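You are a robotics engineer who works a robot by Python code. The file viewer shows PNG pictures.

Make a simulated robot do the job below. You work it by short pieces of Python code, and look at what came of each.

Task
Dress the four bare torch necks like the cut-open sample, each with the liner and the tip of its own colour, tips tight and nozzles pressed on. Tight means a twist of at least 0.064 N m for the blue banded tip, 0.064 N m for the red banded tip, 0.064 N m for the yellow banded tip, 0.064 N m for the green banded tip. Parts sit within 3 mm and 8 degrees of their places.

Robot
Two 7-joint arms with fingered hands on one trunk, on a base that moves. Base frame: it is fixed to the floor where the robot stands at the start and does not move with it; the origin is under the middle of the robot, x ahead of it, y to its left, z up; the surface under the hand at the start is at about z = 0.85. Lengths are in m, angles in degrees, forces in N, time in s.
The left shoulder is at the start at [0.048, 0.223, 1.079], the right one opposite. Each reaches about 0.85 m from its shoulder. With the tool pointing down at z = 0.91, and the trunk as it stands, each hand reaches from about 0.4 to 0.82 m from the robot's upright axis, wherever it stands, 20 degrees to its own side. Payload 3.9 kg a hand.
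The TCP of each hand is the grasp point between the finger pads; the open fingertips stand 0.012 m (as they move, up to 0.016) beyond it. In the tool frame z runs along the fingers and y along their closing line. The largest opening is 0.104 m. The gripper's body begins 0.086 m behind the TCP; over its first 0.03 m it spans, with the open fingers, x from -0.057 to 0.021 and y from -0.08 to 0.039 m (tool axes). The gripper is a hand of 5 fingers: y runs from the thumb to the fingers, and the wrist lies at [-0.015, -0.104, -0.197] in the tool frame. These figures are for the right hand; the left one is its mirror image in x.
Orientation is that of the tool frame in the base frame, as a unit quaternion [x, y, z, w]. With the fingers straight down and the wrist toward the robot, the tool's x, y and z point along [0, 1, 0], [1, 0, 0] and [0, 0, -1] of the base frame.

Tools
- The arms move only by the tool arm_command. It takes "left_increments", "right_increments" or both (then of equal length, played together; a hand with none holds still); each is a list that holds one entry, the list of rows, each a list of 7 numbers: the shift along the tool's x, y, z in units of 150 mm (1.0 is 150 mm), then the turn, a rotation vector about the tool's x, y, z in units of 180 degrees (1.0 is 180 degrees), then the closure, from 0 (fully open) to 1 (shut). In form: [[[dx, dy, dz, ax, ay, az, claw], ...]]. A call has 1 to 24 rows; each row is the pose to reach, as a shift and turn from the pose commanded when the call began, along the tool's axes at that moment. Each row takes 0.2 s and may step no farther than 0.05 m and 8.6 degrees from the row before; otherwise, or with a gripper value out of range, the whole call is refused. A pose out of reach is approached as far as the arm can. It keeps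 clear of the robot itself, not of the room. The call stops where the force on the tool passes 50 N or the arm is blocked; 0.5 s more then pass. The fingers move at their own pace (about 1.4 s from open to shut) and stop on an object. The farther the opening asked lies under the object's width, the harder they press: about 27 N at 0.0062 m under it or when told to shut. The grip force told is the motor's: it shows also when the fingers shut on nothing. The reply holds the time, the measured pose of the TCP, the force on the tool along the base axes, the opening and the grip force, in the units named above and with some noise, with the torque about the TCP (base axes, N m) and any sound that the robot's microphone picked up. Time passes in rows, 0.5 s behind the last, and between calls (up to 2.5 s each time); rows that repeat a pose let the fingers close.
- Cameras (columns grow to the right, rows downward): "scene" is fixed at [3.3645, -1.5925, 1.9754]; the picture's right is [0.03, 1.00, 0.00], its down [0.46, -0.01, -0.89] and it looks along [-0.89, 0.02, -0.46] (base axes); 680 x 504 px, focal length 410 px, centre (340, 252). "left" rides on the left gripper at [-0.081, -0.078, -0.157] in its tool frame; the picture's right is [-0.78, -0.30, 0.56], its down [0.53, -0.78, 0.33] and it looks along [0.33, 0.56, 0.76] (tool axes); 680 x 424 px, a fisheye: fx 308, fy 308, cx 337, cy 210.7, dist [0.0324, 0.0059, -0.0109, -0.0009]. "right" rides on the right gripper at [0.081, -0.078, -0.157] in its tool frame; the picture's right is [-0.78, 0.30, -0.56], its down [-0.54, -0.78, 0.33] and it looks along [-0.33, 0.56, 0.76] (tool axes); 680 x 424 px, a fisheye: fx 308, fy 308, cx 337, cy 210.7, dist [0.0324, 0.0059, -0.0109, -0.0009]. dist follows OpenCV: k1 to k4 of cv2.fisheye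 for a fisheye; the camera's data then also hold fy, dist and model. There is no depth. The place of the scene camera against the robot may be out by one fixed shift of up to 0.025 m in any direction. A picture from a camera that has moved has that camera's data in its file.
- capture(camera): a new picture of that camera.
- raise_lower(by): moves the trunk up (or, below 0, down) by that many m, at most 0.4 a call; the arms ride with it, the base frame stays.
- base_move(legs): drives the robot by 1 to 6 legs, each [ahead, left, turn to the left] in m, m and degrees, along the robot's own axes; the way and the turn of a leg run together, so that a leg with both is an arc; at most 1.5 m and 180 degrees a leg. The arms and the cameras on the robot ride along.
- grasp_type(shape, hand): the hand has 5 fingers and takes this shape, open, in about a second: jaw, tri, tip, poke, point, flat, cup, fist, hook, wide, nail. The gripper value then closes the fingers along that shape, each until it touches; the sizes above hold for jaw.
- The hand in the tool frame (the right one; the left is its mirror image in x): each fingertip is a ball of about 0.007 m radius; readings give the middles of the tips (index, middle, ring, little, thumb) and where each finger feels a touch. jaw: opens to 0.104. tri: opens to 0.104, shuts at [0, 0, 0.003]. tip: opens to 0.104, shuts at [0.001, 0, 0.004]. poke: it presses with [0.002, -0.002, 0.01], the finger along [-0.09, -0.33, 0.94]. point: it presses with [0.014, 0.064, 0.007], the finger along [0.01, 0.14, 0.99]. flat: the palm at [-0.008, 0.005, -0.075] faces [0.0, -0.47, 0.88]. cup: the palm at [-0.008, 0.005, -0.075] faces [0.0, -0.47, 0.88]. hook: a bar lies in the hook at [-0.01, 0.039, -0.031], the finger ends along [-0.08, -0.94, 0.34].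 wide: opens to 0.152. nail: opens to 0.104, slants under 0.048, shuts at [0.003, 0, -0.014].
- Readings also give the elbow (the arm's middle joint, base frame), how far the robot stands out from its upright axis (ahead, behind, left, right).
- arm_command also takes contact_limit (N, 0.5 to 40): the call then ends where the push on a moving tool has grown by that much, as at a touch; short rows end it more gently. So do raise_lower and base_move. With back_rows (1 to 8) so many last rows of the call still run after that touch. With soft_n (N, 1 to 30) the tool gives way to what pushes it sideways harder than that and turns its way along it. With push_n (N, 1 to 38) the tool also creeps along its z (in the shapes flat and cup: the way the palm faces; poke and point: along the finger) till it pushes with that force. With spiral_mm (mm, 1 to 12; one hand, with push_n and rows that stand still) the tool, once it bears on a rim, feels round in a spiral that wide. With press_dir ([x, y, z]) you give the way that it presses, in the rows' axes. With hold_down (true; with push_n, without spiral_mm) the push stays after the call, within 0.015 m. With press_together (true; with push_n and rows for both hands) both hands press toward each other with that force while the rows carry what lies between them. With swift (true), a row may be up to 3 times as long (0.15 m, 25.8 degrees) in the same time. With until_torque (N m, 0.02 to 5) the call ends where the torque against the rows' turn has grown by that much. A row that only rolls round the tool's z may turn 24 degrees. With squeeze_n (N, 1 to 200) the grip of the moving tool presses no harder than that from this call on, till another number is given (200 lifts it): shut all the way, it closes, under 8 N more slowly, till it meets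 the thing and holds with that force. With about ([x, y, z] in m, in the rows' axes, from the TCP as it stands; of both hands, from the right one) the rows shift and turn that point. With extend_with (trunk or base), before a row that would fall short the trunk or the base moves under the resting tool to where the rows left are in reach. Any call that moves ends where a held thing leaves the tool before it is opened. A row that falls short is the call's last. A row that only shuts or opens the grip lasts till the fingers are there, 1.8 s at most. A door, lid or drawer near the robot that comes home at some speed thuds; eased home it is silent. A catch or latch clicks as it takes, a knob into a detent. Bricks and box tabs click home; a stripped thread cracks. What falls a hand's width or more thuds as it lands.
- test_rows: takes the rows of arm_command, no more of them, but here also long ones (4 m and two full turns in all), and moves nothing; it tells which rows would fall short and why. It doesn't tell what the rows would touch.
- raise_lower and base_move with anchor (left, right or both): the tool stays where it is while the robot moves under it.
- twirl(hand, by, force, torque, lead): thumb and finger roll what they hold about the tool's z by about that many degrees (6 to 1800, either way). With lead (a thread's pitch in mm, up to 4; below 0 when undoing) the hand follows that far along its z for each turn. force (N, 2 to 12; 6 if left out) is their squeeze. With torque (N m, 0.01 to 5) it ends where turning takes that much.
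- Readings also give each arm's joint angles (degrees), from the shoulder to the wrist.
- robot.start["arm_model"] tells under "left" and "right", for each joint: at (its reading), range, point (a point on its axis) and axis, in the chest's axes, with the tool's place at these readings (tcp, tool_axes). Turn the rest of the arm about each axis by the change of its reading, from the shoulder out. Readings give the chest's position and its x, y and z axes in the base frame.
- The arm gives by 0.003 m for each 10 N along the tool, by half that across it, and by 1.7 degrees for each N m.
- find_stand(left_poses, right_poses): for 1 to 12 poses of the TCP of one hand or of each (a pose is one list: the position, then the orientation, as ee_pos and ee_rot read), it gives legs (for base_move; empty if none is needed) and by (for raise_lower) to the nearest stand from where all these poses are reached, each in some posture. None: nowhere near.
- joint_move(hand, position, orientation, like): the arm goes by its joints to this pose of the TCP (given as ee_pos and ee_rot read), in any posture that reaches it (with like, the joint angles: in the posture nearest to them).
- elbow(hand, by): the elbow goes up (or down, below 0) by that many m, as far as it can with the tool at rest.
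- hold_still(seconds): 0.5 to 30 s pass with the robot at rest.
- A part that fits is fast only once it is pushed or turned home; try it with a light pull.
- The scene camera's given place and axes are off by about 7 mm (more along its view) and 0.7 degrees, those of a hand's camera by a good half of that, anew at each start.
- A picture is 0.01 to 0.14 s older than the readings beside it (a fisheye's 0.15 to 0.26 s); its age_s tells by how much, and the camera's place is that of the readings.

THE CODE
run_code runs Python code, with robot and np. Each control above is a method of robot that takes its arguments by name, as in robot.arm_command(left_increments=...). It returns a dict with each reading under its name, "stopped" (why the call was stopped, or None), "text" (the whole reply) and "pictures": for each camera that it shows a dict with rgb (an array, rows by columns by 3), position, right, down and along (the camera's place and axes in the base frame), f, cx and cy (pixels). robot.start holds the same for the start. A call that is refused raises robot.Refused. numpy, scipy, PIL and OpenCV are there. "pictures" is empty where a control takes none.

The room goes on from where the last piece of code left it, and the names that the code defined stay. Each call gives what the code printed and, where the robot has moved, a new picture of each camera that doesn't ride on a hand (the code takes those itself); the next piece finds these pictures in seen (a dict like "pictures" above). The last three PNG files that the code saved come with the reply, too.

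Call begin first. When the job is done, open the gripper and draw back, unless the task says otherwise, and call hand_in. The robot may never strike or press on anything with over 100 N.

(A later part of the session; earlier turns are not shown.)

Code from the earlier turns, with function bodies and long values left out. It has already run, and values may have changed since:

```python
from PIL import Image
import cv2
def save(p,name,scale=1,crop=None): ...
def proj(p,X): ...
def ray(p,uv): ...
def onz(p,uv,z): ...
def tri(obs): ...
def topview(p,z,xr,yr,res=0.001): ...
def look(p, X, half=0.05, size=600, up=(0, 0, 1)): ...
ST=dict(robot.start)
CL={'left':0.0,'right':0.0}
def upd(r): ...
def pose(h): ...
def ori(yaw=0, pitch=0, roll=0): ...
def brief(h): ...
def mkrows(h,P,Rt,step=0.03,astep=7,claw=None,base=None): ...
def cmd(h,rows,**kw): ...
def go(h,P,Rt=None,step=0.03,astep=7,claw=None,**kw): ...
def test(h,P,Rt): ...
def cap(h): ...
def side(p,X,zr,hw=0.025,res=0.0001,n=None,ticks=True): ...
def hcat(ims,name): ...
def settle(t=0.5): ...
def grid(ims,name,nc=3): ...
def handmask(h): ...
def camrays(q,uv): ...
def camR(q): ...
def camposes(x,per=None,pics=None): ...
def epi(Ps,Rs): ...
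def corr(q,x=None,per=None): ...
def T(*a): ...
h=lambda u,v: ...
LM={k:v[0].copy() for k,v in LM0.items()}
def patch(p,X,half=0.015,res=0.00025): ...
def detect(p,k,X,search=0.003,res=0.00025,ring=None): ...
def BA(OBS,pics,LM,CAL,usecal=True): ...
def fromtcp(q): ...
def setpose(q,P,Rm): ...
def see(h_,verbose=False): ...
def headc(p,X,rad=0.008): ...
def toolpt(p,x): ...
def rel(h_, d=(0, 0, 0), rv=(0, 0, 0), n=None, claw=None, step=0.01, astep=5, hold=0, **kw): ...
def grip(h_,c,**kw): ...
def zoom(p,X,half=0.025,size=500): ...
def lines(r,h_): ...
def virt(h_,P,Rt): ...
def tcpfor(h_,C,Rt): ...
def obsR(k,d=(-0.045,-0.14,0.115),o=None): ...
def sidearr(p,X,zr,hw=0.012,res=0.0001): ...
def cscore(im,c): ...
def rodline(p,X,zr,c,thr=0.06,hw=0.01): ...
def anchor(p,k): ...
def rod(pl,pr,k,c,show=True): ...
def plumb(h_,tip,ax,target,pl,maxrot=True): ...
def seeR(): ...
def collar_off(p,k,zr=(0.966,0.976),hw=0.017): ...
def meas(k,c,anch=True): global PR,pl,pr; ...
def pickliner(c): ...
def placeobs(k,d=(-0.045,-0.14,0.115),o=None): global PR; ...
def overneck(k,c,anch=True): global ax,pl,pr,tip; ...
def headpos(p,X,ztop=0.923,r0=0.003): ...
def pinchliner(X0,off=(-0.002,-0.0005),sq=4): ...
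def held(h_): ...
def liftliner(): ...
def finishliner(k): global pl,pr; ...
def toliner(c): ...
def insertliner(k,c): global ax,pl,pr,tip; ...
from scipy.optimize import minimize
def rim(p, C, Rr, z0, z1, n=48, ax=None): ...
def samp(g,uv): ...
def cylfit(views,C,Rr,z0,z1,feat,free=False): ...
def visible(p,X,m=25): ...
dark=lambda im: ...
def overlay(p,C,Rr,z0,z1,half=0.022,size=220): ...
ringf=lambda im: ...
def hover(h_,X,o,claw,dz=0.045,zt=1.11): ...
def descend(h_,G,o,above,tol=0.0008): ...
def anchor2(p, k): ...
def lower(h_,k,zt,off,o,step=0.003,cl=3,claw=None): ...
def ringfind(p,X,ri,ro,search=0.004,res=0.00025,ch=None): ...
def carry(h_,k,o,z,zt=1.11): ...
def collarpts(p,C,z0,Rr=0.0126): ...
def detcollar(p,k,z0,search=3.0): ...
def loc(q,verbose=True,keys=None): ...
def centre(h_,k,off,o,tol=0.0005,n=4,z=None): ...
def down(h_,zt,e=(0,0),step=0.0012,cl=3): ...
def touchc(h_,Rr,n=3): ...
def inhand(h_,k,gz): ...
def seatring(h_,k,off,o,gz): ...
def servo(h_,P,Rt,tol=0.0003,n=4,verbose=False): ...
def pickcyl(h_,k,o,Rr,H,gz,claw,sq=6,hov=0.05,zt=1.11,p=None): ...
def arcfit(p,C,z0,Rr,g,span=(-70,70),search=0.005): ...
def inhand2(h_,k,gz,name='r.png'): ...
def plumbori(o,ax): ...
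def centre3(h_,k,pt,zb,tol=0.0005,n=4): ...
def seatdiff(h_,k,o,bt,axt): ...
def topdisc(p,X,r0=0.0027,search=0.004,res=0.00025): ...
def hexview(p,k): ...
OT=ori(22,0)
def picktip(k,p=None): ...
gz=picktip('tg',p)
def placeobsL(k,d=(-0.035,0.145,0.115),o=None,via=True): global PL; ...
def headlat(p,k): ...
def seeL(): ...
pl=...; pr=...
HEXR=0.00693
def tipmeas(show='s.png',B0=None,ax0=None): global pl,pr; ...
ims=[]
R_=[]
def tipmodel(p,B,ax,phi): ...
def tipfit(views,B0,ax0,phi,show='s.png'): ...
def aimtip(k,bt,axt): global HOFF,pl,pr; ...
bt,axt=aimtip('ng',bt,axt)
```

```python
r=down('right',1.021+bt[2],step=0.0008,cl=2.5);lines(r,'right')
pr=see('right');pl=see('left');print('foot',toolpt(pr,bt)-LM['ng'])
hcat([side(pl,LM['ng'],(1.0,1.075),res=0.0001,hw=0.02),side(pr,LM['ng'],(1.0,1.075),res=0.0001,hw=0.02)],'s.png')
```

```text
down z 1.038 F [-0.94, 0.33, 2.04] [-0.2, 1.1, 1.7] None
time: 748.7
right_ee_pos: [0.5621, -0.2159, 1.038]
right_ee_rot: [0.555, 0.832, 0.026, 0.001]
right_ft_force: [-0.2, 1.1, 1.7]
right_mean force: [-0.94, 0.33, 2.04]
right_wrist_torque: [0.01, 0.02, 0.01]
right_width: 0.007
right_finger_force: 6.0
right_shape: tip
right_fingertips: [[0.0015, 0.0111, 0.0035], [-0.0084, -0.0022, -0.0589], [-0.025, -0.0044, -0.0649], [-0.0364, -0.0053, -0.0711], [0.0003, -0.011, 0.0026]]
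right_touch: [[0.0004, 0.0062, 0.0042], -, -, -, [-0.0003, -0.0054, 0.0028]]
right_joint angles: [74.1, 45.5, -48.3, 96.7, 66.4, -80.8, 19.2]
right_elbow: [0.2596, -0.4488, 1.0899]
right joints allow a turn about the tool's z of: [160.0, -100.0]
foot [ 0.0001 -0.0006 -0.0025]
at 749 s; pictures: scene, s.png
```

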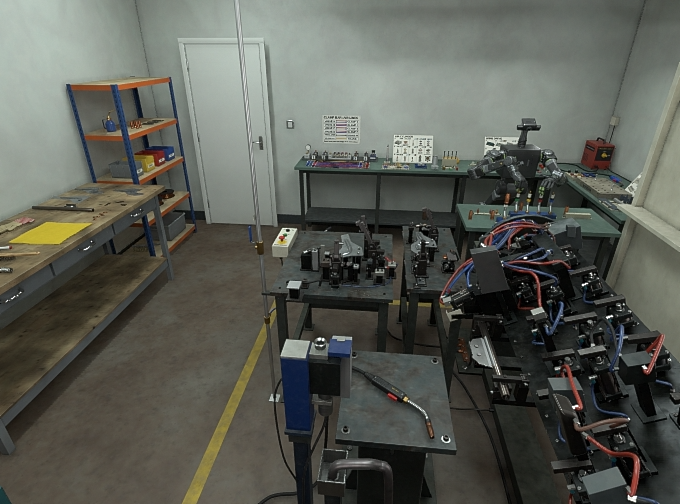

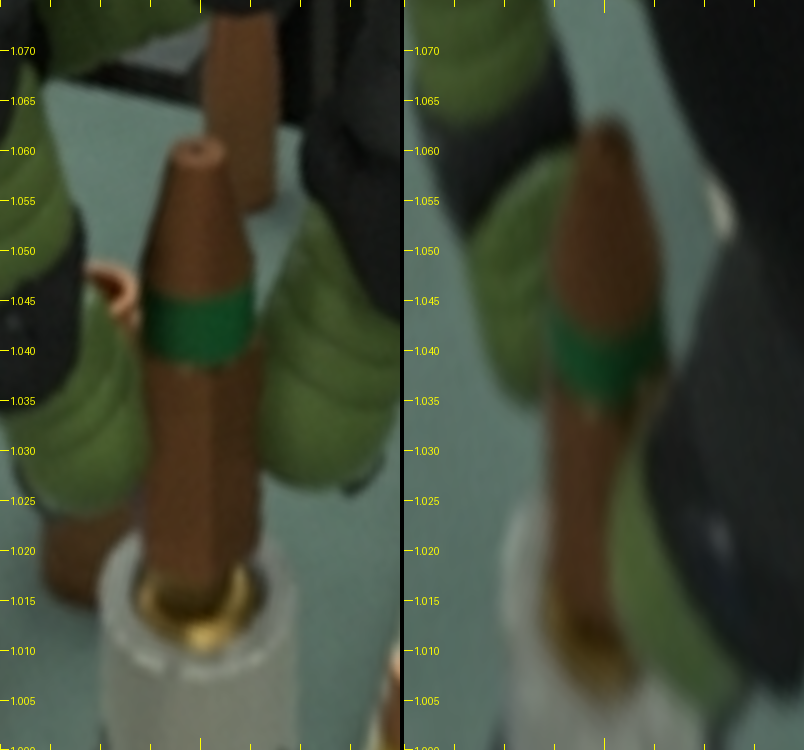

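```python
def tiptop(k,p=None):
    p=p or see('left');im,ss,zs,O,r=sidearr(p,LM[k],(1.047,1.068),0.006)
    return p,side(p,LM[k],(1.005,1.07),res=0.0001,hw=0.015)
def replumb(k,z):
    G=np.r_[LM[k][:2],z]-OT.apply([0.0004,-0.0005,0]);return servo('right',G,OT,tol=0.0005,n=4)
grip('right',0.76);p=replumb('ng',1.0385);a=tiptop('ng')[1]
r=upd(robot.twirl(hand='right',by=720,force=5,torque=0.06,lead=1.25));lines(r,'right');print(r.keys())
hcat([a,tiptop('ng')[1]],'s.png')
```

```text
servo 2 [ 0.29  0.04 -0.47] [-0.2   0.32 -0.12]
time: 786.5
right_ee_pos: [0.5635, -0.2165, 1.0355]
right_ee_rot: [0.559, 0.829, 0.003, 0.001]
right_ft_force: [-0.2, 0.8, 0.2]
right_mean force: [1.3, 0.4, 0.21]
right_wrist_torque: [0.01, 0.0, -0.02]
right_width: 0.0076
right_finger_force: 0.2
right_shape: tip
right_fingertips: [[0.0059, 0.0132, 0.0052], [-0.0081, -0.0033, -0.0488], [-0.025, -0.0069, -0.0558], [-0.0363, -0.0069, -0.0631], [-0.0063, -0.0155, 0.003]]
right_joint angles: [75.5, 44.2, -49.7, 95.6, 65.4, -83.3, 19.4]
right_elbow: [0.261, -0.4405, 1.0945]
fingers rolled: 719.0
strokes: 16
dict_keys(['stopped', 'text', 'time', 'left_ee_pos', 'left_ee_rot', 'left_ft_force', 'left_mean force', 'left_wrist_torque', 'left_width', 'left_finger_force', 'left_shape', 'left_fingertips', 'left_joint angles', 'left_elbow', 'right_ee_pos', 'right_ee_rot', 'right_ft_force', 'right_mean force', 'right_wrist_torque', 'right_width', 'right_finger_force', 'right_shape', 'right_fingertips', 'right_joint angles', 'right_elbow', 'trunk travel left (down, up)', 'robot x, y, heading', 'stands out', 'chest position', 'chest axes', 'fingers rolled', 'strokes', 'pictures'])
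at 787 s; pictures: scene, s.png
```

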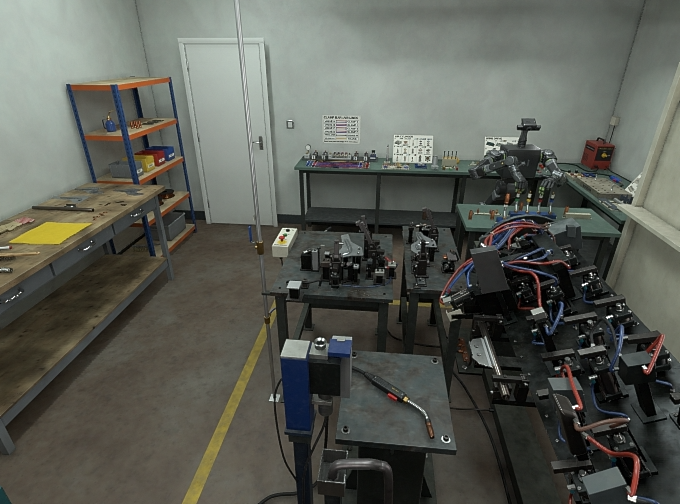

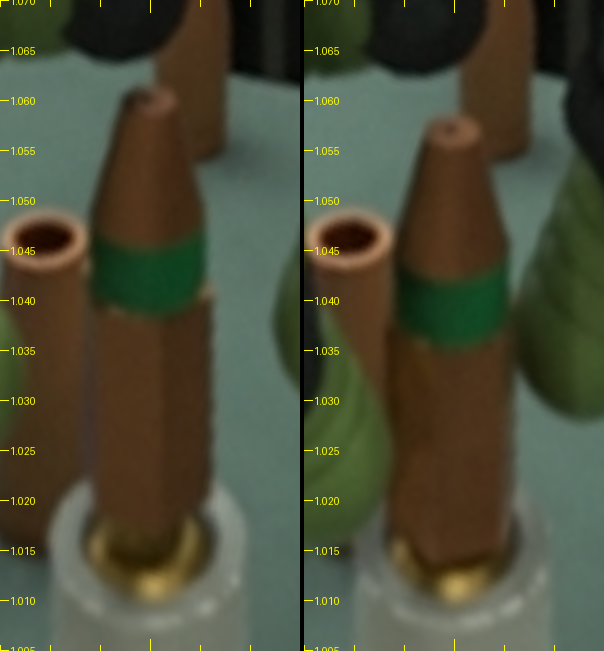

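```python
r=upd(robot.twirl(hand='right',by=1080,force=7,torque=0.09,lead=1.25));lines(r,'right')
hcat([tiptop('ng')[1]],'s.png')
```

```text
time: 831.4
right_ee_pos: [0.5572, -0.2121, 1.0342]
right_ee_rot: [0.242, 0.97, 0.001, 0.004]
right_ft_force: [-2.4, 0.8, 0.0]
right_mean force: [-1.5, 0.64, -0.05]
right_wrist_torque: [0.01, 0.01, 0.01]
right_width: 0.0032
right_finger_force: 9.0
right_shape: tip
right_fingertips: [[0.0002, 0.007, 0.0045], [-0.0079, -0.0024, -0.0585], [-0.0248, -0.0048, -0.0661], [-0.0371, -0.005, -0.0709], [-0.0001, -0.0096, 0.0035]]
right_touch: [[-0.0005, 0.003, 0.004], -, -, -, [-0.002, -0.0049, 0.0027]]
right_joint angles: [103.5, 48.4, -92.5, 80.8, 114.8, -63.9, -32.9]
right_elbow: [0.255, -0.454, 1.1973]
fingers rolled: 673.0
strokes: 14
stopped: the grip shut on nothing
at 831 s; pictures: scene, s.png
```

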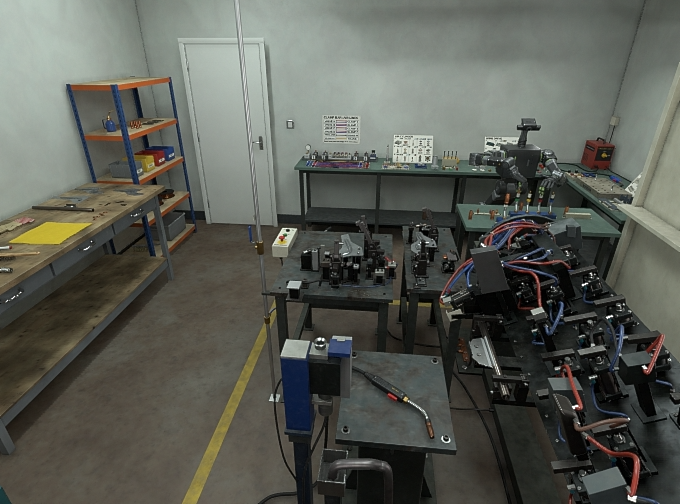

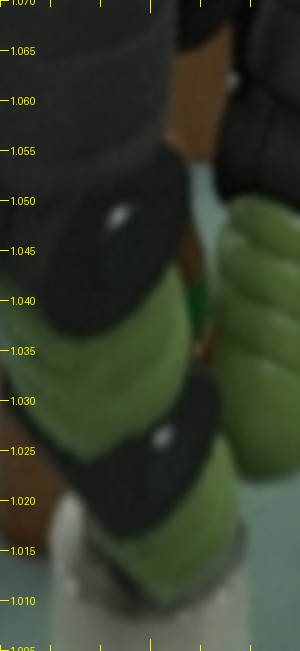

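```python
print(r['text'][-900:])
CL['right']=0.97;grip('right',0.7);brief('right')
go('right',np.r_[LM['ng'][:2],1.040],OT,step=0.005,astep=5);settle();brief('right');print(ST['right_joint angles'],ST['right_elbow'])
pl=see('left',True);pr=see('right',True)
hcat([side(pl,LM['ng'],(0.97,1.07),res=0.0001,hw=0.02),side(pr,LM['ng'],(0.97,1.07),res=0.0001,hw=0.02)],'s.png')
```

```text
-0.2121, 1.0342]
right_ee_rot: [0.242, 0.97, 0.001, 0.004]
right_ft_force: [-2.4, 0.8, 0.0]
right_mean force: [-1.5, 0.64, -0.05]
right_wrist_torque: [0.01, 0.01, 0.01]
right_width: 0.0032
right_finger_force: 9.0
right_shape: tip
right_fingertips: [[0.0002, 0.007, 0.0045], [-0.0079, -0.0024, -0.0585], [-0.0248, -0.0048, -0.0661], [-0.0371, -0.005, -0.0709], [-0.0001, -0.0096, 0.0035]]
right_touch: [[-0.0005, 0.003, 0.004], -, -, -, [-0.002, -0.0049, 0.0027]]
right_joint angles: [103.5, 48.4, -92.5, 80.8, 114.8, -63.9, -32.9]
right_elbow: [0.255, -0.454, 1.1973]
trunk travel left (down, up): [-0.272, 0.119]
robot x, y, heading: [-0.003, -0.0005, 0.1]
stands out: [0.738, 0.382, 0.286, 0.523]
chest position: [-0.0141, -0.0023, 1.1553]
chest axes: [[0.9985, 0.0024, -0.0549], [-0.0024, 1.0, 0.0014], [0.0549, -0.0012, 0.9985]]
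fingers rolled: 673.0
strokes: 14
stopped: the grip shut on nothing
right t 833.4 p [ 0.557  -0.2125  1.0347] F [-0.3, 0.3, -0.4] T [-0.02, 0.02, 0.0] w 0.0324 g 0.1 stop None
right t 835.9 p [ 0.5631 -0.2156  1.0371] F [-0.4, 0.0, 0.9] T [0.0, 0.01, -0.04] w 0.0324 g 0.1 stop None
[111.7, 50.2, -102.2, 95.0, 86.7, -57.2, 26.0] [0.2359, -0.4624, 1.2263]
 loc left ['z3', 'z4', 's4', 'cy', 'cg'] corr [-0.2 -0.   0.4  0.1  0.2  0.3] res [0.1 0.2 0.2 0.3 0.9]
 loc right ['z1', 'z2', 'z3', 's1', 's3', 'cb', 'cr', 'cy'] corr [ 0.2 -0.   0.1  1.6  0.2  0.1] res [0.3 0.1 0.2 0.6 0.3 0.3 0.2 0.4]
at 836 s; pictures: scene, s.png
```

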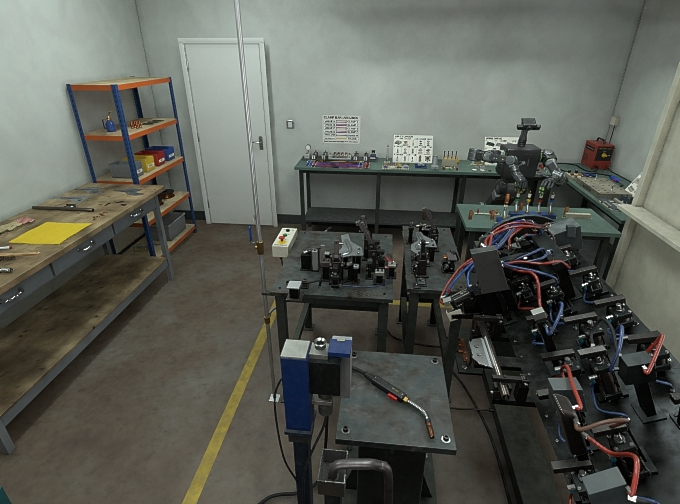

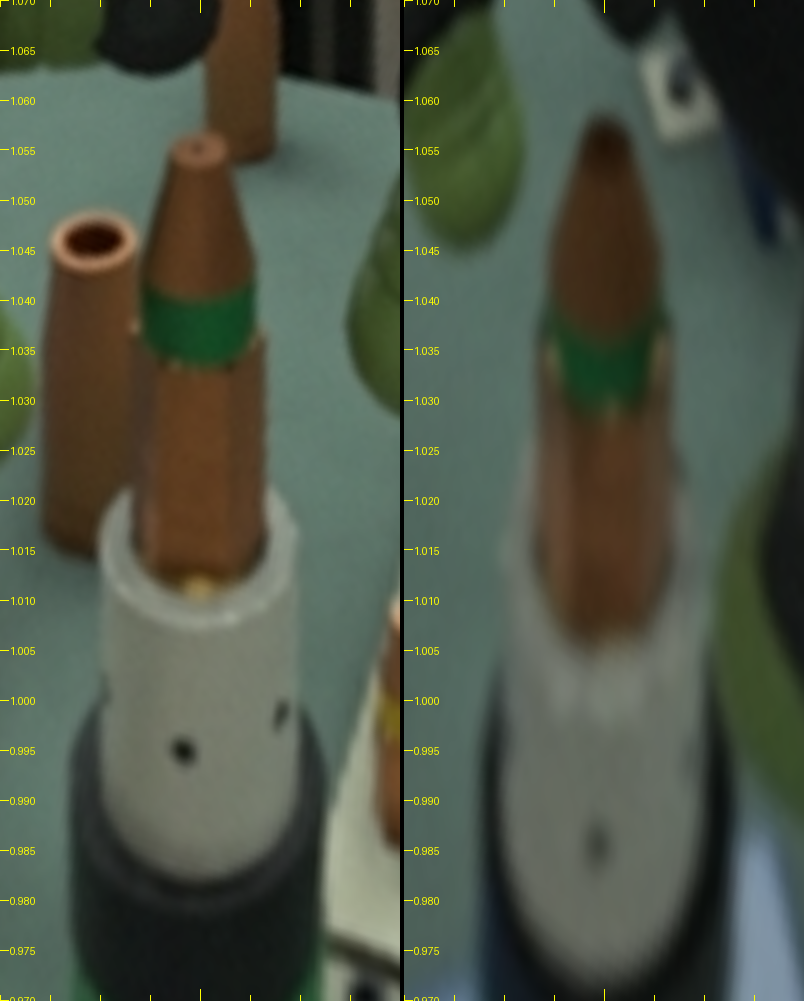

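```python
def tq(n=8,h_='right'):
    T_=[];F_=[]
    for i in range(n):
        r=settle();T_.append(r[h_+'_wrist_torque']);F_.append(r[h_+'_mean force'])
    return np.mean(T_,0),np.mean(F_,0)
def gripflats(k,yaw,sq=14,z=1.0335,off=(0.0006,-0.0005,0)):
    o=ori(yaw,0);G=np.r_[LM[k][:2],z]-o.apply(off)
    go('right',G,o,step=0.004,astep=5);settle();p=servo('right',G,o,tol=0.0005,n=4)
    t0,f0=tq(10);print('bias',t0,f0)
    grip('right',1.0,squeeze_n=6);grip('right',1.0,squeeze_n=sq);t,f=tq(4)
    print('gripped',ST['right_width'],ST['right_finger_force'],ST['right_touch'],ST['right_fingertips'][::4],t,f);return t0[2]
def turnstep(deg,n=8):
    r=cmd('right',[[0,0,0,0,0,deg/180*i/3,1.0] for i in(1,2,3,3)]);t,f=tq(n);yv=pose('right')[1].apply([0,1,0])
    print('yaw %.1f Tz %.3f'%(np.degrees(np.arctan2(yv[1],yv[0])),t[2]),'F',np.round(f,1),'g',ST['right_finger_force'],'w',ST['right_width'],'touch',ST.get('right_touch') if 'right_touch' in r else None,'tips',ST['right_fingertips'][0][:2],ST['right_fingertips'][4][:2],r['stopped'],[l for l in r['text'].split('\n') if 'sound' in l or 'heard' in l]);return t[2],f
b0=gripflats('ng',40)
for i in range(3):
    t,f=turnstep(5)
    if t-b0>0.085: break
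pl=see('left');hcat([side(pl,LM['ng'],(1.0,1.07),res=0.0001,hw=0.025)],'s.png')
```

```text
servo 2 [0.18 0.13 0.64] [-0.15 -0.07  0.04]
bias [ 0.007  0.007 -0.005] [-0.019 -0.009 -0.07 ]
gripped 0.0058 14.2 [[0.0003, 0.006, 0.004], None, None, None, [0.0013, -0.0066, 0.0028]] [[0.0007, 0.0101, 0.0037], [0.0004, -0.0103, 0.0033]] [ 0.03   -0.0025  0.04  ] [ 0.3225  1.4575 -0.2   ]
yaw 35.3 Tz 0.054 F [-0.5 -0.2  0. ] g 13.6 w 0.0062 touch [[0.0013, 0.0055, 0.0038], None, None, None, [0.0018, -0.006, 0.0025]] tips [0.0007, 0.0101] [0.0004, -0.0103] None []
yaw 30.7 Tz 0.087 F [-0.5 -0.6  0. ] g 13.6 w 0.0062 touch [[0.0013, 0.0064, 0.0043], None, None, None, [0.0026, -0.0058, 0.0031]] tips [0.0007, 0.0101] [0.0006, -0.0107] None []
at 859 s; pictures: scene, s.png
```

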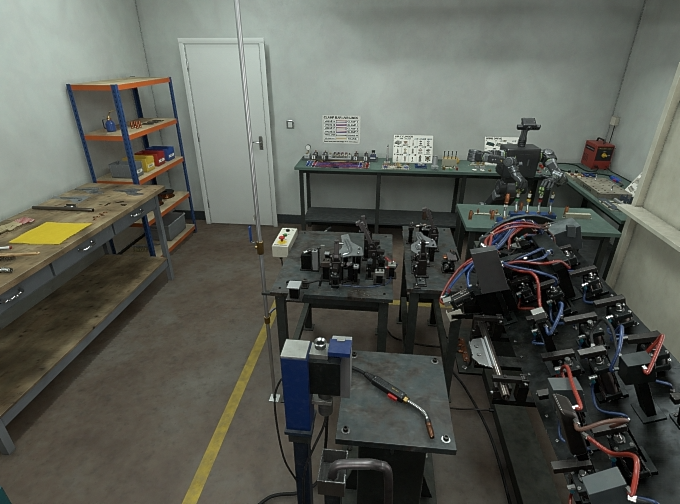

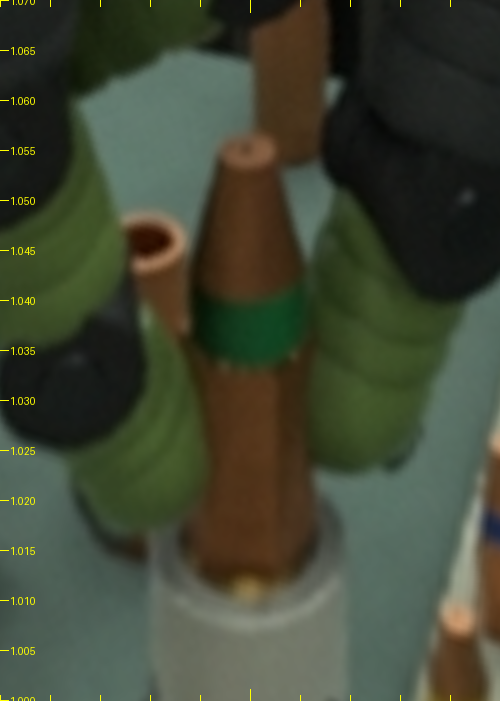

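```python
t,f=tq(20);print(t,f)
if t[2]<0.085:
    turnstep(2.5,20)
grip('right',0.7);print('bias after',tq(15))
rel('right',(0,0,0.045),hold=1)
pl=see('left');hcat([side(pl,LM['ng'],(0.97,1.07),res=0.0001,hw=0.02)],'s.png')
```

```text
[ 0.019 -0.006  0.093] [-0.512 -0.585  0.072]
bias after (array([ 0.0027, -0.002 ,  0.006 ]), array([-0.0213,  0.0273, -0.0713]))
at 881 s; pictures: scene, s.png
```

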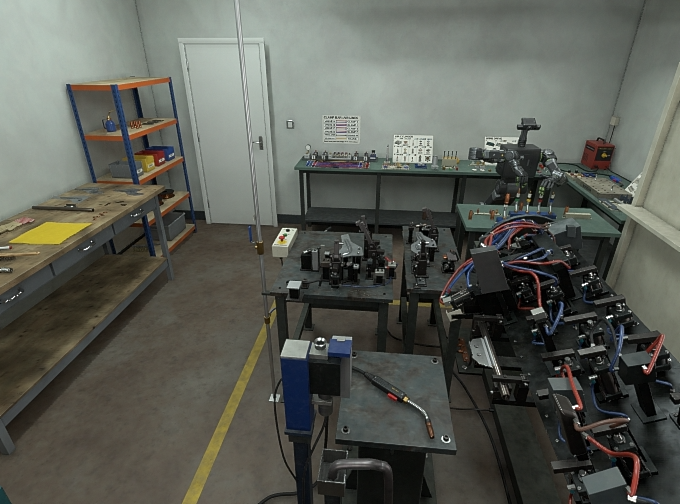

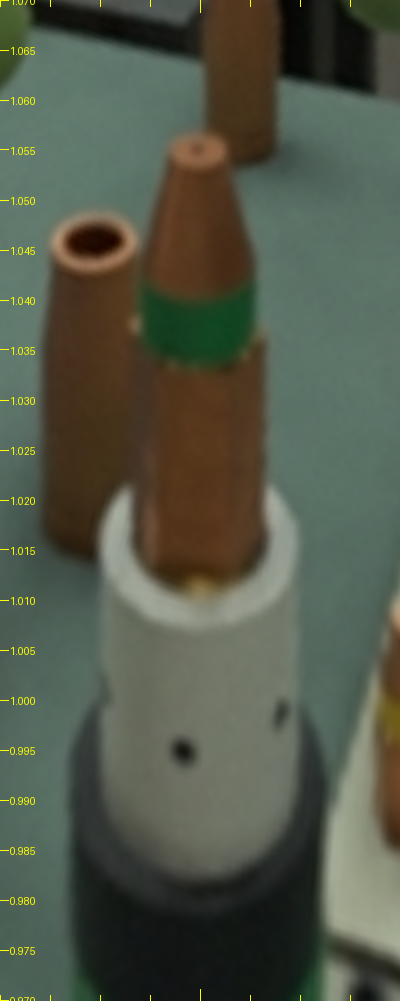

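```python
placeobsL('ny',via=False)
gz=picktip('ty')
p=carry('right','ny',OT,1.058+gz)
B,ax,bt,axt=tipmeas('r.png')
```

```text
[ 0.7146 -0.0433  1.0652] every row is in reach
left t 882.8 p [ 0.7148 -0.0421  1.0658] F [0.3, 0.2, -0.1] T [0.0, 0.01, 0.0] w 0.0161 g 0.1 stop None
elbow [0.3286, 0.2562, 1.0413]
 loc left ['z3', 'cr', 'cy', 'cg'] corr [-0.2 -0.5 -0.1  0.6  0.6  0.1] res [0.5 0.4 0.6 1.1]
right t 887.7 p [ 0.5549 -0.3491  0.9187] F [-0.2, -0.9, 0.7] T [0.01, -0.03, 0.0] w 0.0331 g 0.0 stop None
 loc right ['s3', 's4', 'cg'] corr [-0.3  0.5  1.3  0.9  0.6 -0.2] res [1.  1.3 0.6]
top seen off [-2.5 -2.   0. ]
 servo 1 [0.73 0.54 0.05] [ 0.03 -0.1  -0.05]
 servo 2 [-0.1  -0.93  0.94] [ 0.02 -0.09 -0.05]
top in tool [ -2.02   2.23 -22.45]
w 0.006 6.4 [[0.0007, 0.0032, 0.0054], None, None, None, [-0.0003, -0.0082, 0.0029]] [2.82, 0.31, 0.16] [[0.0007, 0.0095, 0.0055], [-0.0005, -0.0139, 0.0025]]
0.0051 6.1 [[0.0017, 0.0037, 0.0049], None, None, None, [-0.0005, -0.008, 0.0028]] [2.32, 1.27, -0.54] None
0.0074 5.4 [[0.0007, 0.0028, 0.0034], None, None, None, [0.0004, -0.0095, 0.003]] [0.1, 0.07, -0.23] None
0.0063 5.9 [[0.0026, 0.0025, 0.0039], None, None, None, [0.0005, -0.0092, 0.0029]] [0.24, 0.22, -0.33] None
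 servo 2 [-1.84 -1.25  0.48] [-0.13  0.17 -0.17]
foot in tool [-0.14 -3.78 16.12] lean in tool [0.2  3.35] base lean [2.86 1.31]
at 908 s; pictures: scene, l.png, r.png
```

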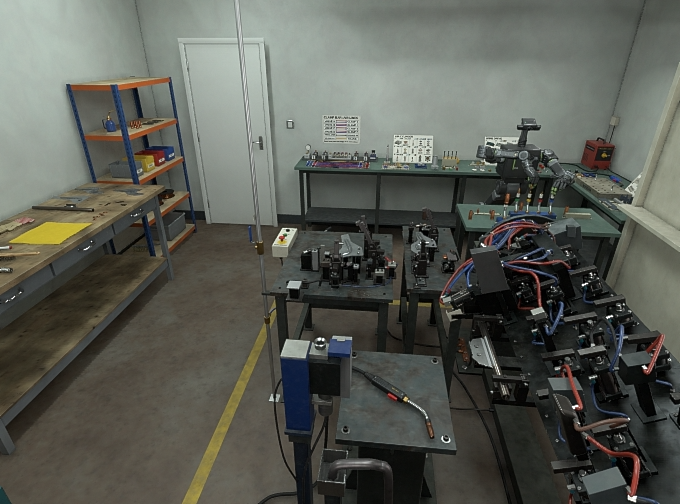

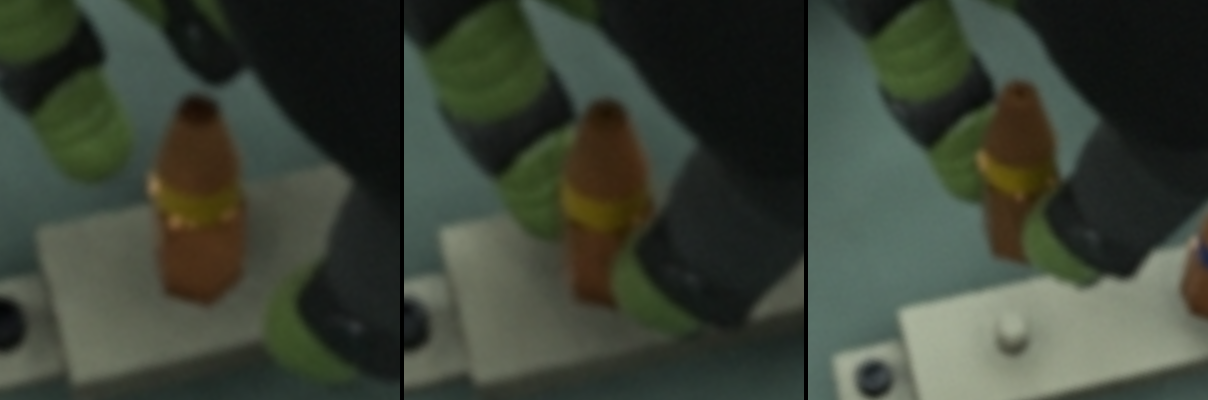

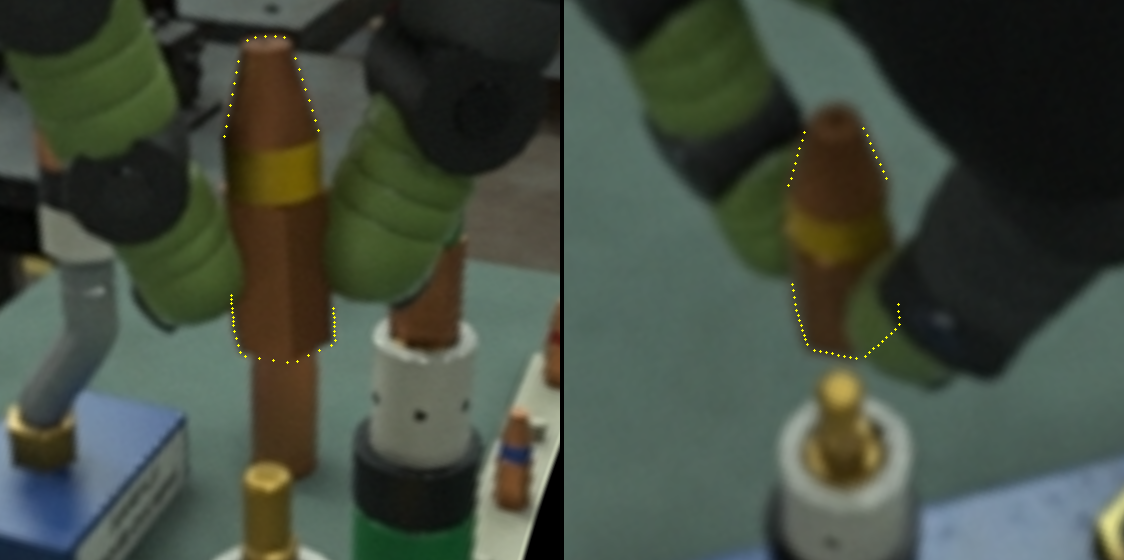

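```python
def headlat(p,k):
    im,ss,zs,O,r=sidearr(p,LM[k],(1.0265,1.0305),0.006);s=np.clip(((im[...,1]-im[...,2])/(im.sum(2)+10)-0.11)/0.1,0,1)*(im[...,0]>im[...,1])
    return (s*ss).sum()/s.sum(),r
def aimtip(k,bt,axt):
    global pl,pr,HOFF
    a,ra=headlat(pl,k);b,rb=headlat(pr,k);HOFF=np.r_[np.linalg.solve([ra[:2],rb[:2]],[a,b]),0];print('head off',HOFF*1000);HOFF=np.clip(HOFF,-0.0007,0.0007)
    o2=plumbori(OT,axt);G=np.r_[LM[k][:2],1.052]-o2.apply(bt)
    rel('right',G-pr['T'][0],np.degrees((o2*pr['T'][1].inv()).as_rotvec()),hold=2,step=0.004,astep=2)
    B,ax,bt2,axt2=tipmeas('r.png',bt,axt);bt=(bt+bt2)/2;axt=(axt+axt2)/2
    for i in range(7):
        e=np.r_[LM[k][:2],1.039]+HOFF*0.6-toolpt(pr,bt);print('  aim',np.round(e*1000,2))
        if (np.linalg.norm(e[:2])<0.00055 and abs(e[2])<0.002) or i==6: break
        rel('right',e*[0.6,0.6,1 if abs(e[2])>0.003 else 0.5],hold=2,step=0.002);pr=see('right')
    return bt,axt,e
def landtip(k,bt,e):
    global pl,pr
    pl=see('left');ims=[side(pl,LM[k],(1.0,1.085),res=0.00012,hw=0.018)]
    r=down('right',1.0205+bt[2],e[:2]*0.4,step=0.0009,cl=2.5)
    pr=see('right');pl=see('left');zf=toolpt(pr,bt)[2];print('foot',toolpt(pr,bt)-LM[k],ST.get('right_touch'))
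    hcat(ims+[side(pl,LM[k],(1.0,1.085),res=0.00012,hw=0.018),side(pr,LM[k],(1.0,1.085),res=0.00012,hw=0.018)],'s.png');return zf
bt,axt,e=aimtip('ny',bt,axt)
zf=landtip('ny',bt,e)
```

```text
head off [ 0.6419 -0.3961  0.    ]
foot in tool [-0.07 -3.78 16.33] lean in tool [-0.33  3.52] base lean [ 0.53 -0.33]
  aim [  0.28  -0.53 -12.6 ]
  aim [-0.15 -0.64 -0.29]
  aim [ 0.48 -0.7   0.33]
  aim [-0.7   0.22  0.6 ]
  aim [ 0.15  0.14 -0.07]
  down z 1.0385 F [-1.26, -0.16, 0.85] [-1.0, -0.2, 0.7] None
foot [ 0.0001 -0.0006 -0.0029] [[0.0017, 0.0031, 0.0042], None, None, None, [0.0013, -0.0093, 0.0032]]
at 918 s; pictures: scene, r.png, s.png
```

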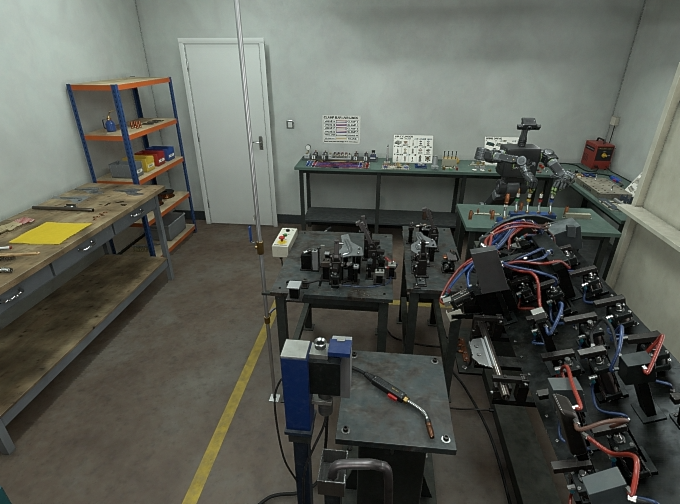

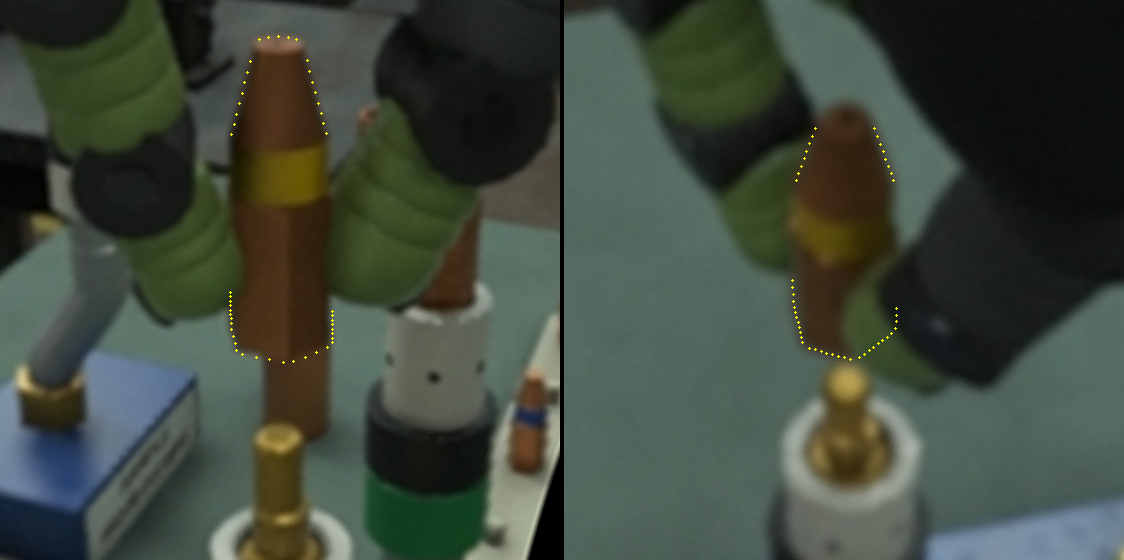

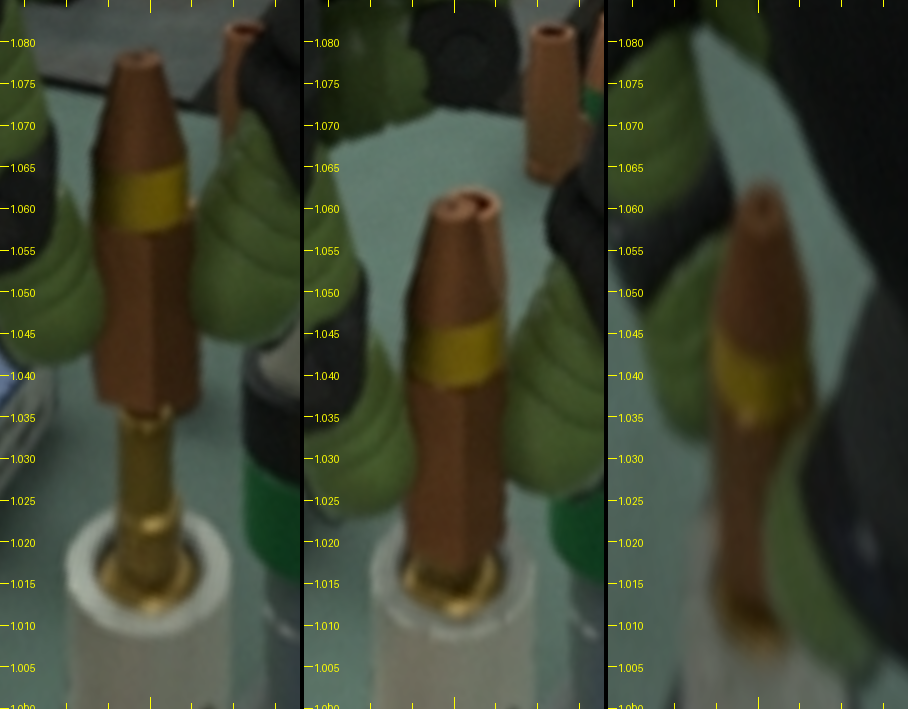

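```python
def tw(k,by,force=5,torque=0.04):
    r=upd(robot.twirl(hand='right',by=by,force=force,torque=torque,lead=1.25));CL['right']=0.85
    print([l for l in r['text'].split('\n') if not l.startswith(('left','right_','chest','stands','trunk','robot x'))],r['right_ee_pos'],r['right_ee_rot'],r['right_mean force']);return r
grip('right',0.76);p=replumb('ny',1.0385);ims=[tiptop('ny')[1]]
r=tw('ny',1080);ims.append(tiptop('ny')[1])
if not r['stopped']:
    r=tw('ny',720);ims.append(tiptop('ny')[1])
hcat(ims,'s.png')
```

```text
servo 2 [ 0.02  0.37 -0.23] [-0.28  0.21  0.08]
['time: 969.7', 'fingers rolled: 1086.0', 'strokes: 23'] [0.5755, -0.1377, 1.0343] [0.56, 0.829, 0.002, 0.001] [0.19, -0.11, 0.08]
Traceback (most recent call last):
  File "code89", line 8, in <module>
    r=tw('ny',720);ims.append(tiptop('ny')[1])
  File "code89", line 4, in tw
    print([l for l in r['text'].split('\n') if not l.startswith(('left','right_','chest','stands','trunk','robot x'))],r['right_ee_pos'],r['right_ee_rot'],r['right_mean force']);return r
                                                                                                                                                           ~^^^^^^^^^^^^^^^^^^^^
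KeyError: 'right_mean force'
at 989 s; pictures: scene
```

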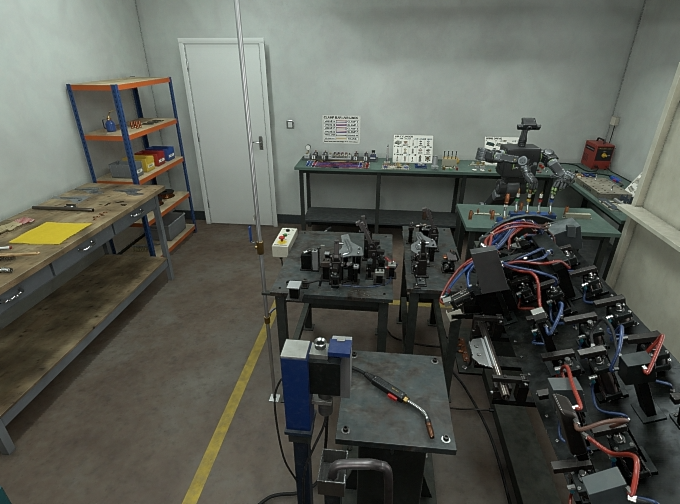

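```python
lines(ST,'right')
def tw(k,by,force=5,torque=0.04):
    r=upd(robot.twirl(hand='right',by=by,force=force,torque=torque,lead=1.25));CL['right']=0.85
    print([l for l in r['text'].split('\n') if not l.startswith(('left','right_','chest','stands','trunk','robot x'))],r['right_ee_pos'],r['right_ee_rot'],r['right_ft_force']);return r
def flatsview(k):
    global pl,pr
    pl=see('left');pr=see('right');out=[]
    for p in(pl,pr):
        d=LM[k]-p['position'];print('azimuth',np.degrees(np.arctan2(d[1],d[0])))
        im=np.array(side(p,LM[k],(1.0,1.065),res=0.00008,hw=0.012));out.append(np.clip(im*1.8,0,255).astype(np.uint8))
    return out
grip('right',0.7)
hcat(ims+flatsview('ny'),'s.png')
```

```text
time: 988.8
right_ee_pos: [0.5757, -0.1362, 1.0339]
right_ee_rot: [0.568, 0.823, 0.003, 0.0]
right_ft_force: [-0.1, -0.8, 0.5]
right_wrist_torque: [0.02, 0.01, -0.01]
right_width: 0.0328
right_finger_force: 0.2
right_shape: tip
right_fingertips: [[-0.0004, 0.0227, 0.0047], [-0.0083, -0.0039, -0.0468], [-0.0257, -0.0068, -0.0542], [-0.0356, -0.0082, -0.0616], [-0.0007, -0.0231, 0.0031]]
right_joint angles: [111.1, 39.1, -103.2, 93.1, 81.8, -56.7, 38.5]
right_elbow: [0.2765, -0.4155, 1.2374]
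fingers rolled: 129.0
strokes: 3
stopped: the twist at the wrist rose to the torque asked for
azimuth -76.24148191609554
azimuth -23.46091768549633
at 989 s; pictures: scene, s.png
```

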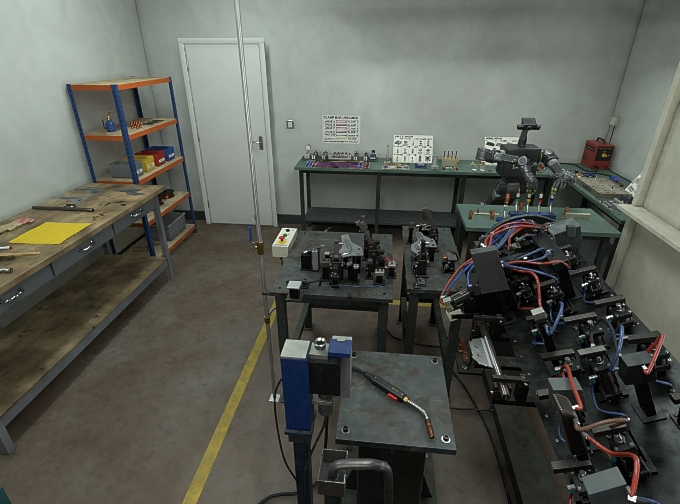

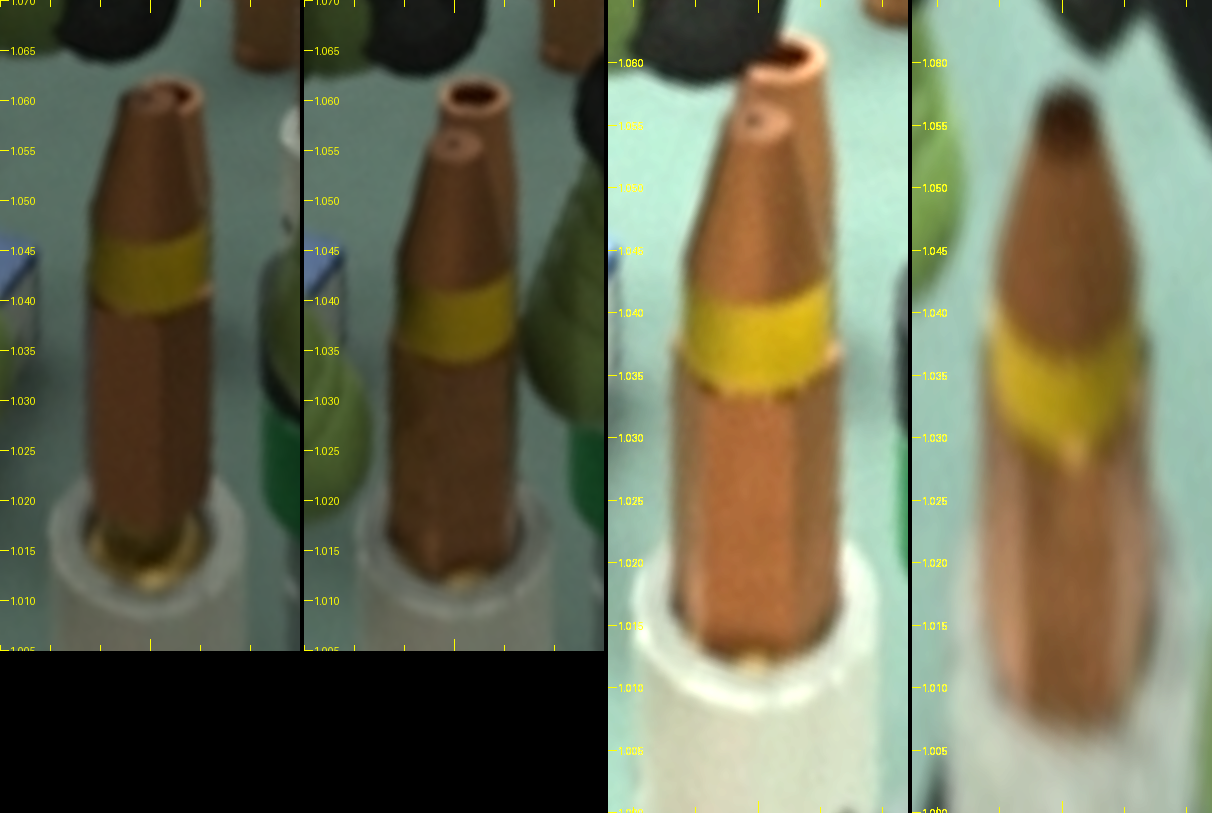

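```python
def tighten(k,yaw,goal=0.088,maxturn=30):
    b0=gripflats(k,yaw);tot=0;t=0
    while tot<maxturn:
        st=5 if t<0.06 else 2.5
        t,f=turnstep(st);tot+=st
        if t>goal-0.005:
            t=tq(16)[0][2];print('  confirm',t)
            if t>=goal-0.003: break
        if not held('right'): print('slipped');break
    grip('right',0.7);hcat(flatsview(k),'s.png');return t
tighten('ny',39)
```

```text
servo 2 [0.14 0.25 0.78] [ 0.13 -0.09  0.2 ]
bias [0.003 0.003 0.008] [0.02  0.002 0.054]
gripped 0.0076 13.9 [[0.001, 0.0066, 0.0038], None, None, None, [-0.0005, -0.0061, 0.0021]] [[0.0017, 0.0103, 0.0046], [0.0012, -0.0108, 0.0026]] [ 0.015 -0.02  -0.015] [ 1.0375  0.4975 -0.06  ]
yaw 33.9 Tz 0.006 F [ 2.3  1.5 -0.1] g 13.4 w 0.0065 touch [[0.001, 0.0058, 0.0038], None, None, None, [0.0005, -0.0063, 0.0027]] tips [0.0017, 0.0103] [0.0, -0.0107] None []
yaw 28.9 Tz 0.060 F [ 0.4  1.7 -0. ] g 14.2 w 0.0063 touch [[0.0013, 0.0062, 0.0034], None, None, None, [0.0011, -0.0056, 0.003]] tips [0.0017, 0.0103] [0.0006, -0.0126] None []
yaw 26.4 Tz 0.085 F [2.5 1.7 0.1] g 14.4 w 0.0066 touch [[0.0015, 0.0058, 0.0041], None, None, None, [0.0023, -0.0057, 0.0024]] tips [0.0017, 0.0103] [0.001, -0.011] None []
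  confirm 0.080625
yaw 24.1 Tz 0.105 F [2.9 0.2 0.1] g 13.8 w 0.0066 touch [[0.0008, 0.0061, 0.004], None, None, None, [0.0011, -0.0057, 0.0033]] tips [0.0017, 0.0103] [0.0007, -0.0107] None []
  confirm 0.085
azimuth -76.22350545981494
azimuth -19.770724487229526
at 1042 s; pictures: scene, s.png
```

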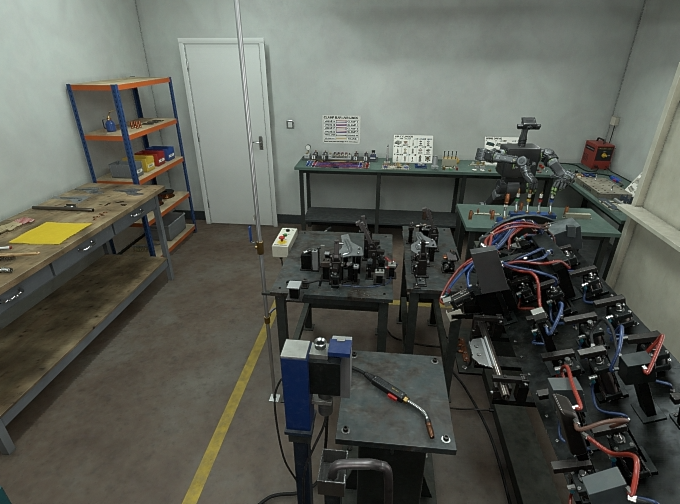

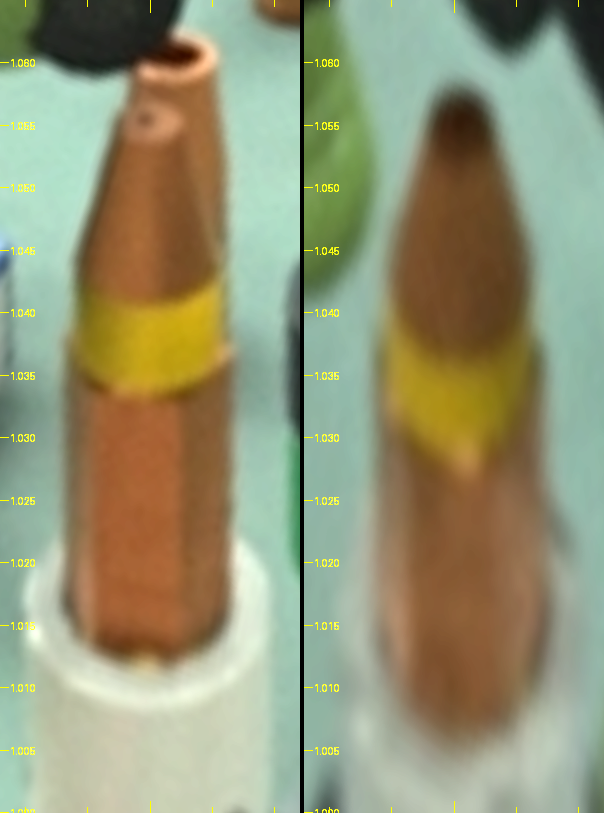

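```python
rel('right',(0,0,0.045),hold=1)
placeobsL('nr',via=False)
gz=picktip('tr')
p=carry('right','nr',OT,1.058+gz)
B,ax,bt,axt=tipmeas('r.png')
```

```text
[0.7255 0.0358 1.0652] every row is in reach
left t 1046.2 p [0.7249 0.034  1.0649] F [0.6, -0.3, -0.4] T [-0.01, 0.04, 0.0] w 0.0161 g 0.0 stop None
elbow [0.3222, 0.2942, 1.0435]
 loc left ['z3', 'cb', 'cr', 'cy'] corr [-1.1  0.2 -0.1  0.1  0.7 -0.2] res [0.2 0.7 0.5 0.3]
right t 1053.6 p [ 0.5385 -0.4811  0.9166] F [-0.1, -0.4, 0.3] T [0.02, -0.03, 0.0] w 0.0328 g 0.1 stop None
 loc right ['z3', 's3', 's4'] corr [-0.6  0.2 -0.1  0.3  0.5  0.3] res [0.  0.4 0.5]
top seen off [-1.75  4.    0.  ]
 servo 1 [ 0.57 -0.01 -0.91] [0.1 0.1 0.1]
 servo 2 [-0.36 -0.72  0.31] [-0.07 -0.02  0.11]
top in tool [ -2.39   1.83 -21.81]
w 0.0096 5.8 [[0.0014, 0.0058, 0.0046], None, None, None, [0.0002, -0.0064, 0.0035]] [0.14, 0.32, 0.08] [[0.0009, 0.0114, 0.0036], [0.0, -0.0117, 0.0025]]
0.0096 5.7 [[0.0008, 0.0055, 0.0039], None, None, None, [-0.0001, -0.0051, 0.0024]] [-0.05, -0.41, 0.16] None
0.0096 5.9 [[0.001, 0.006, 0.0041], None, None, None, [-0.0006, -0.0057, 0.0031]] [0.15, -0.19, -0.13] None
0.0096 6.4 [[0.0014, 0.0065, 0.0046], None, None, None, [-0.0004, -0.0067, 0.0029]] [-0.14, -0.09, -0.07] None
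 servo 2 [ 0.31 -0.36  0.87] [ 0.04 -0.01  0.08]
foot in tool [-1.27 -1.03 16.84] lean in tool [0.65 2.74] base lean [2.31 1.66]
at 1076 s; pictures: scene, l.png, r.png
```

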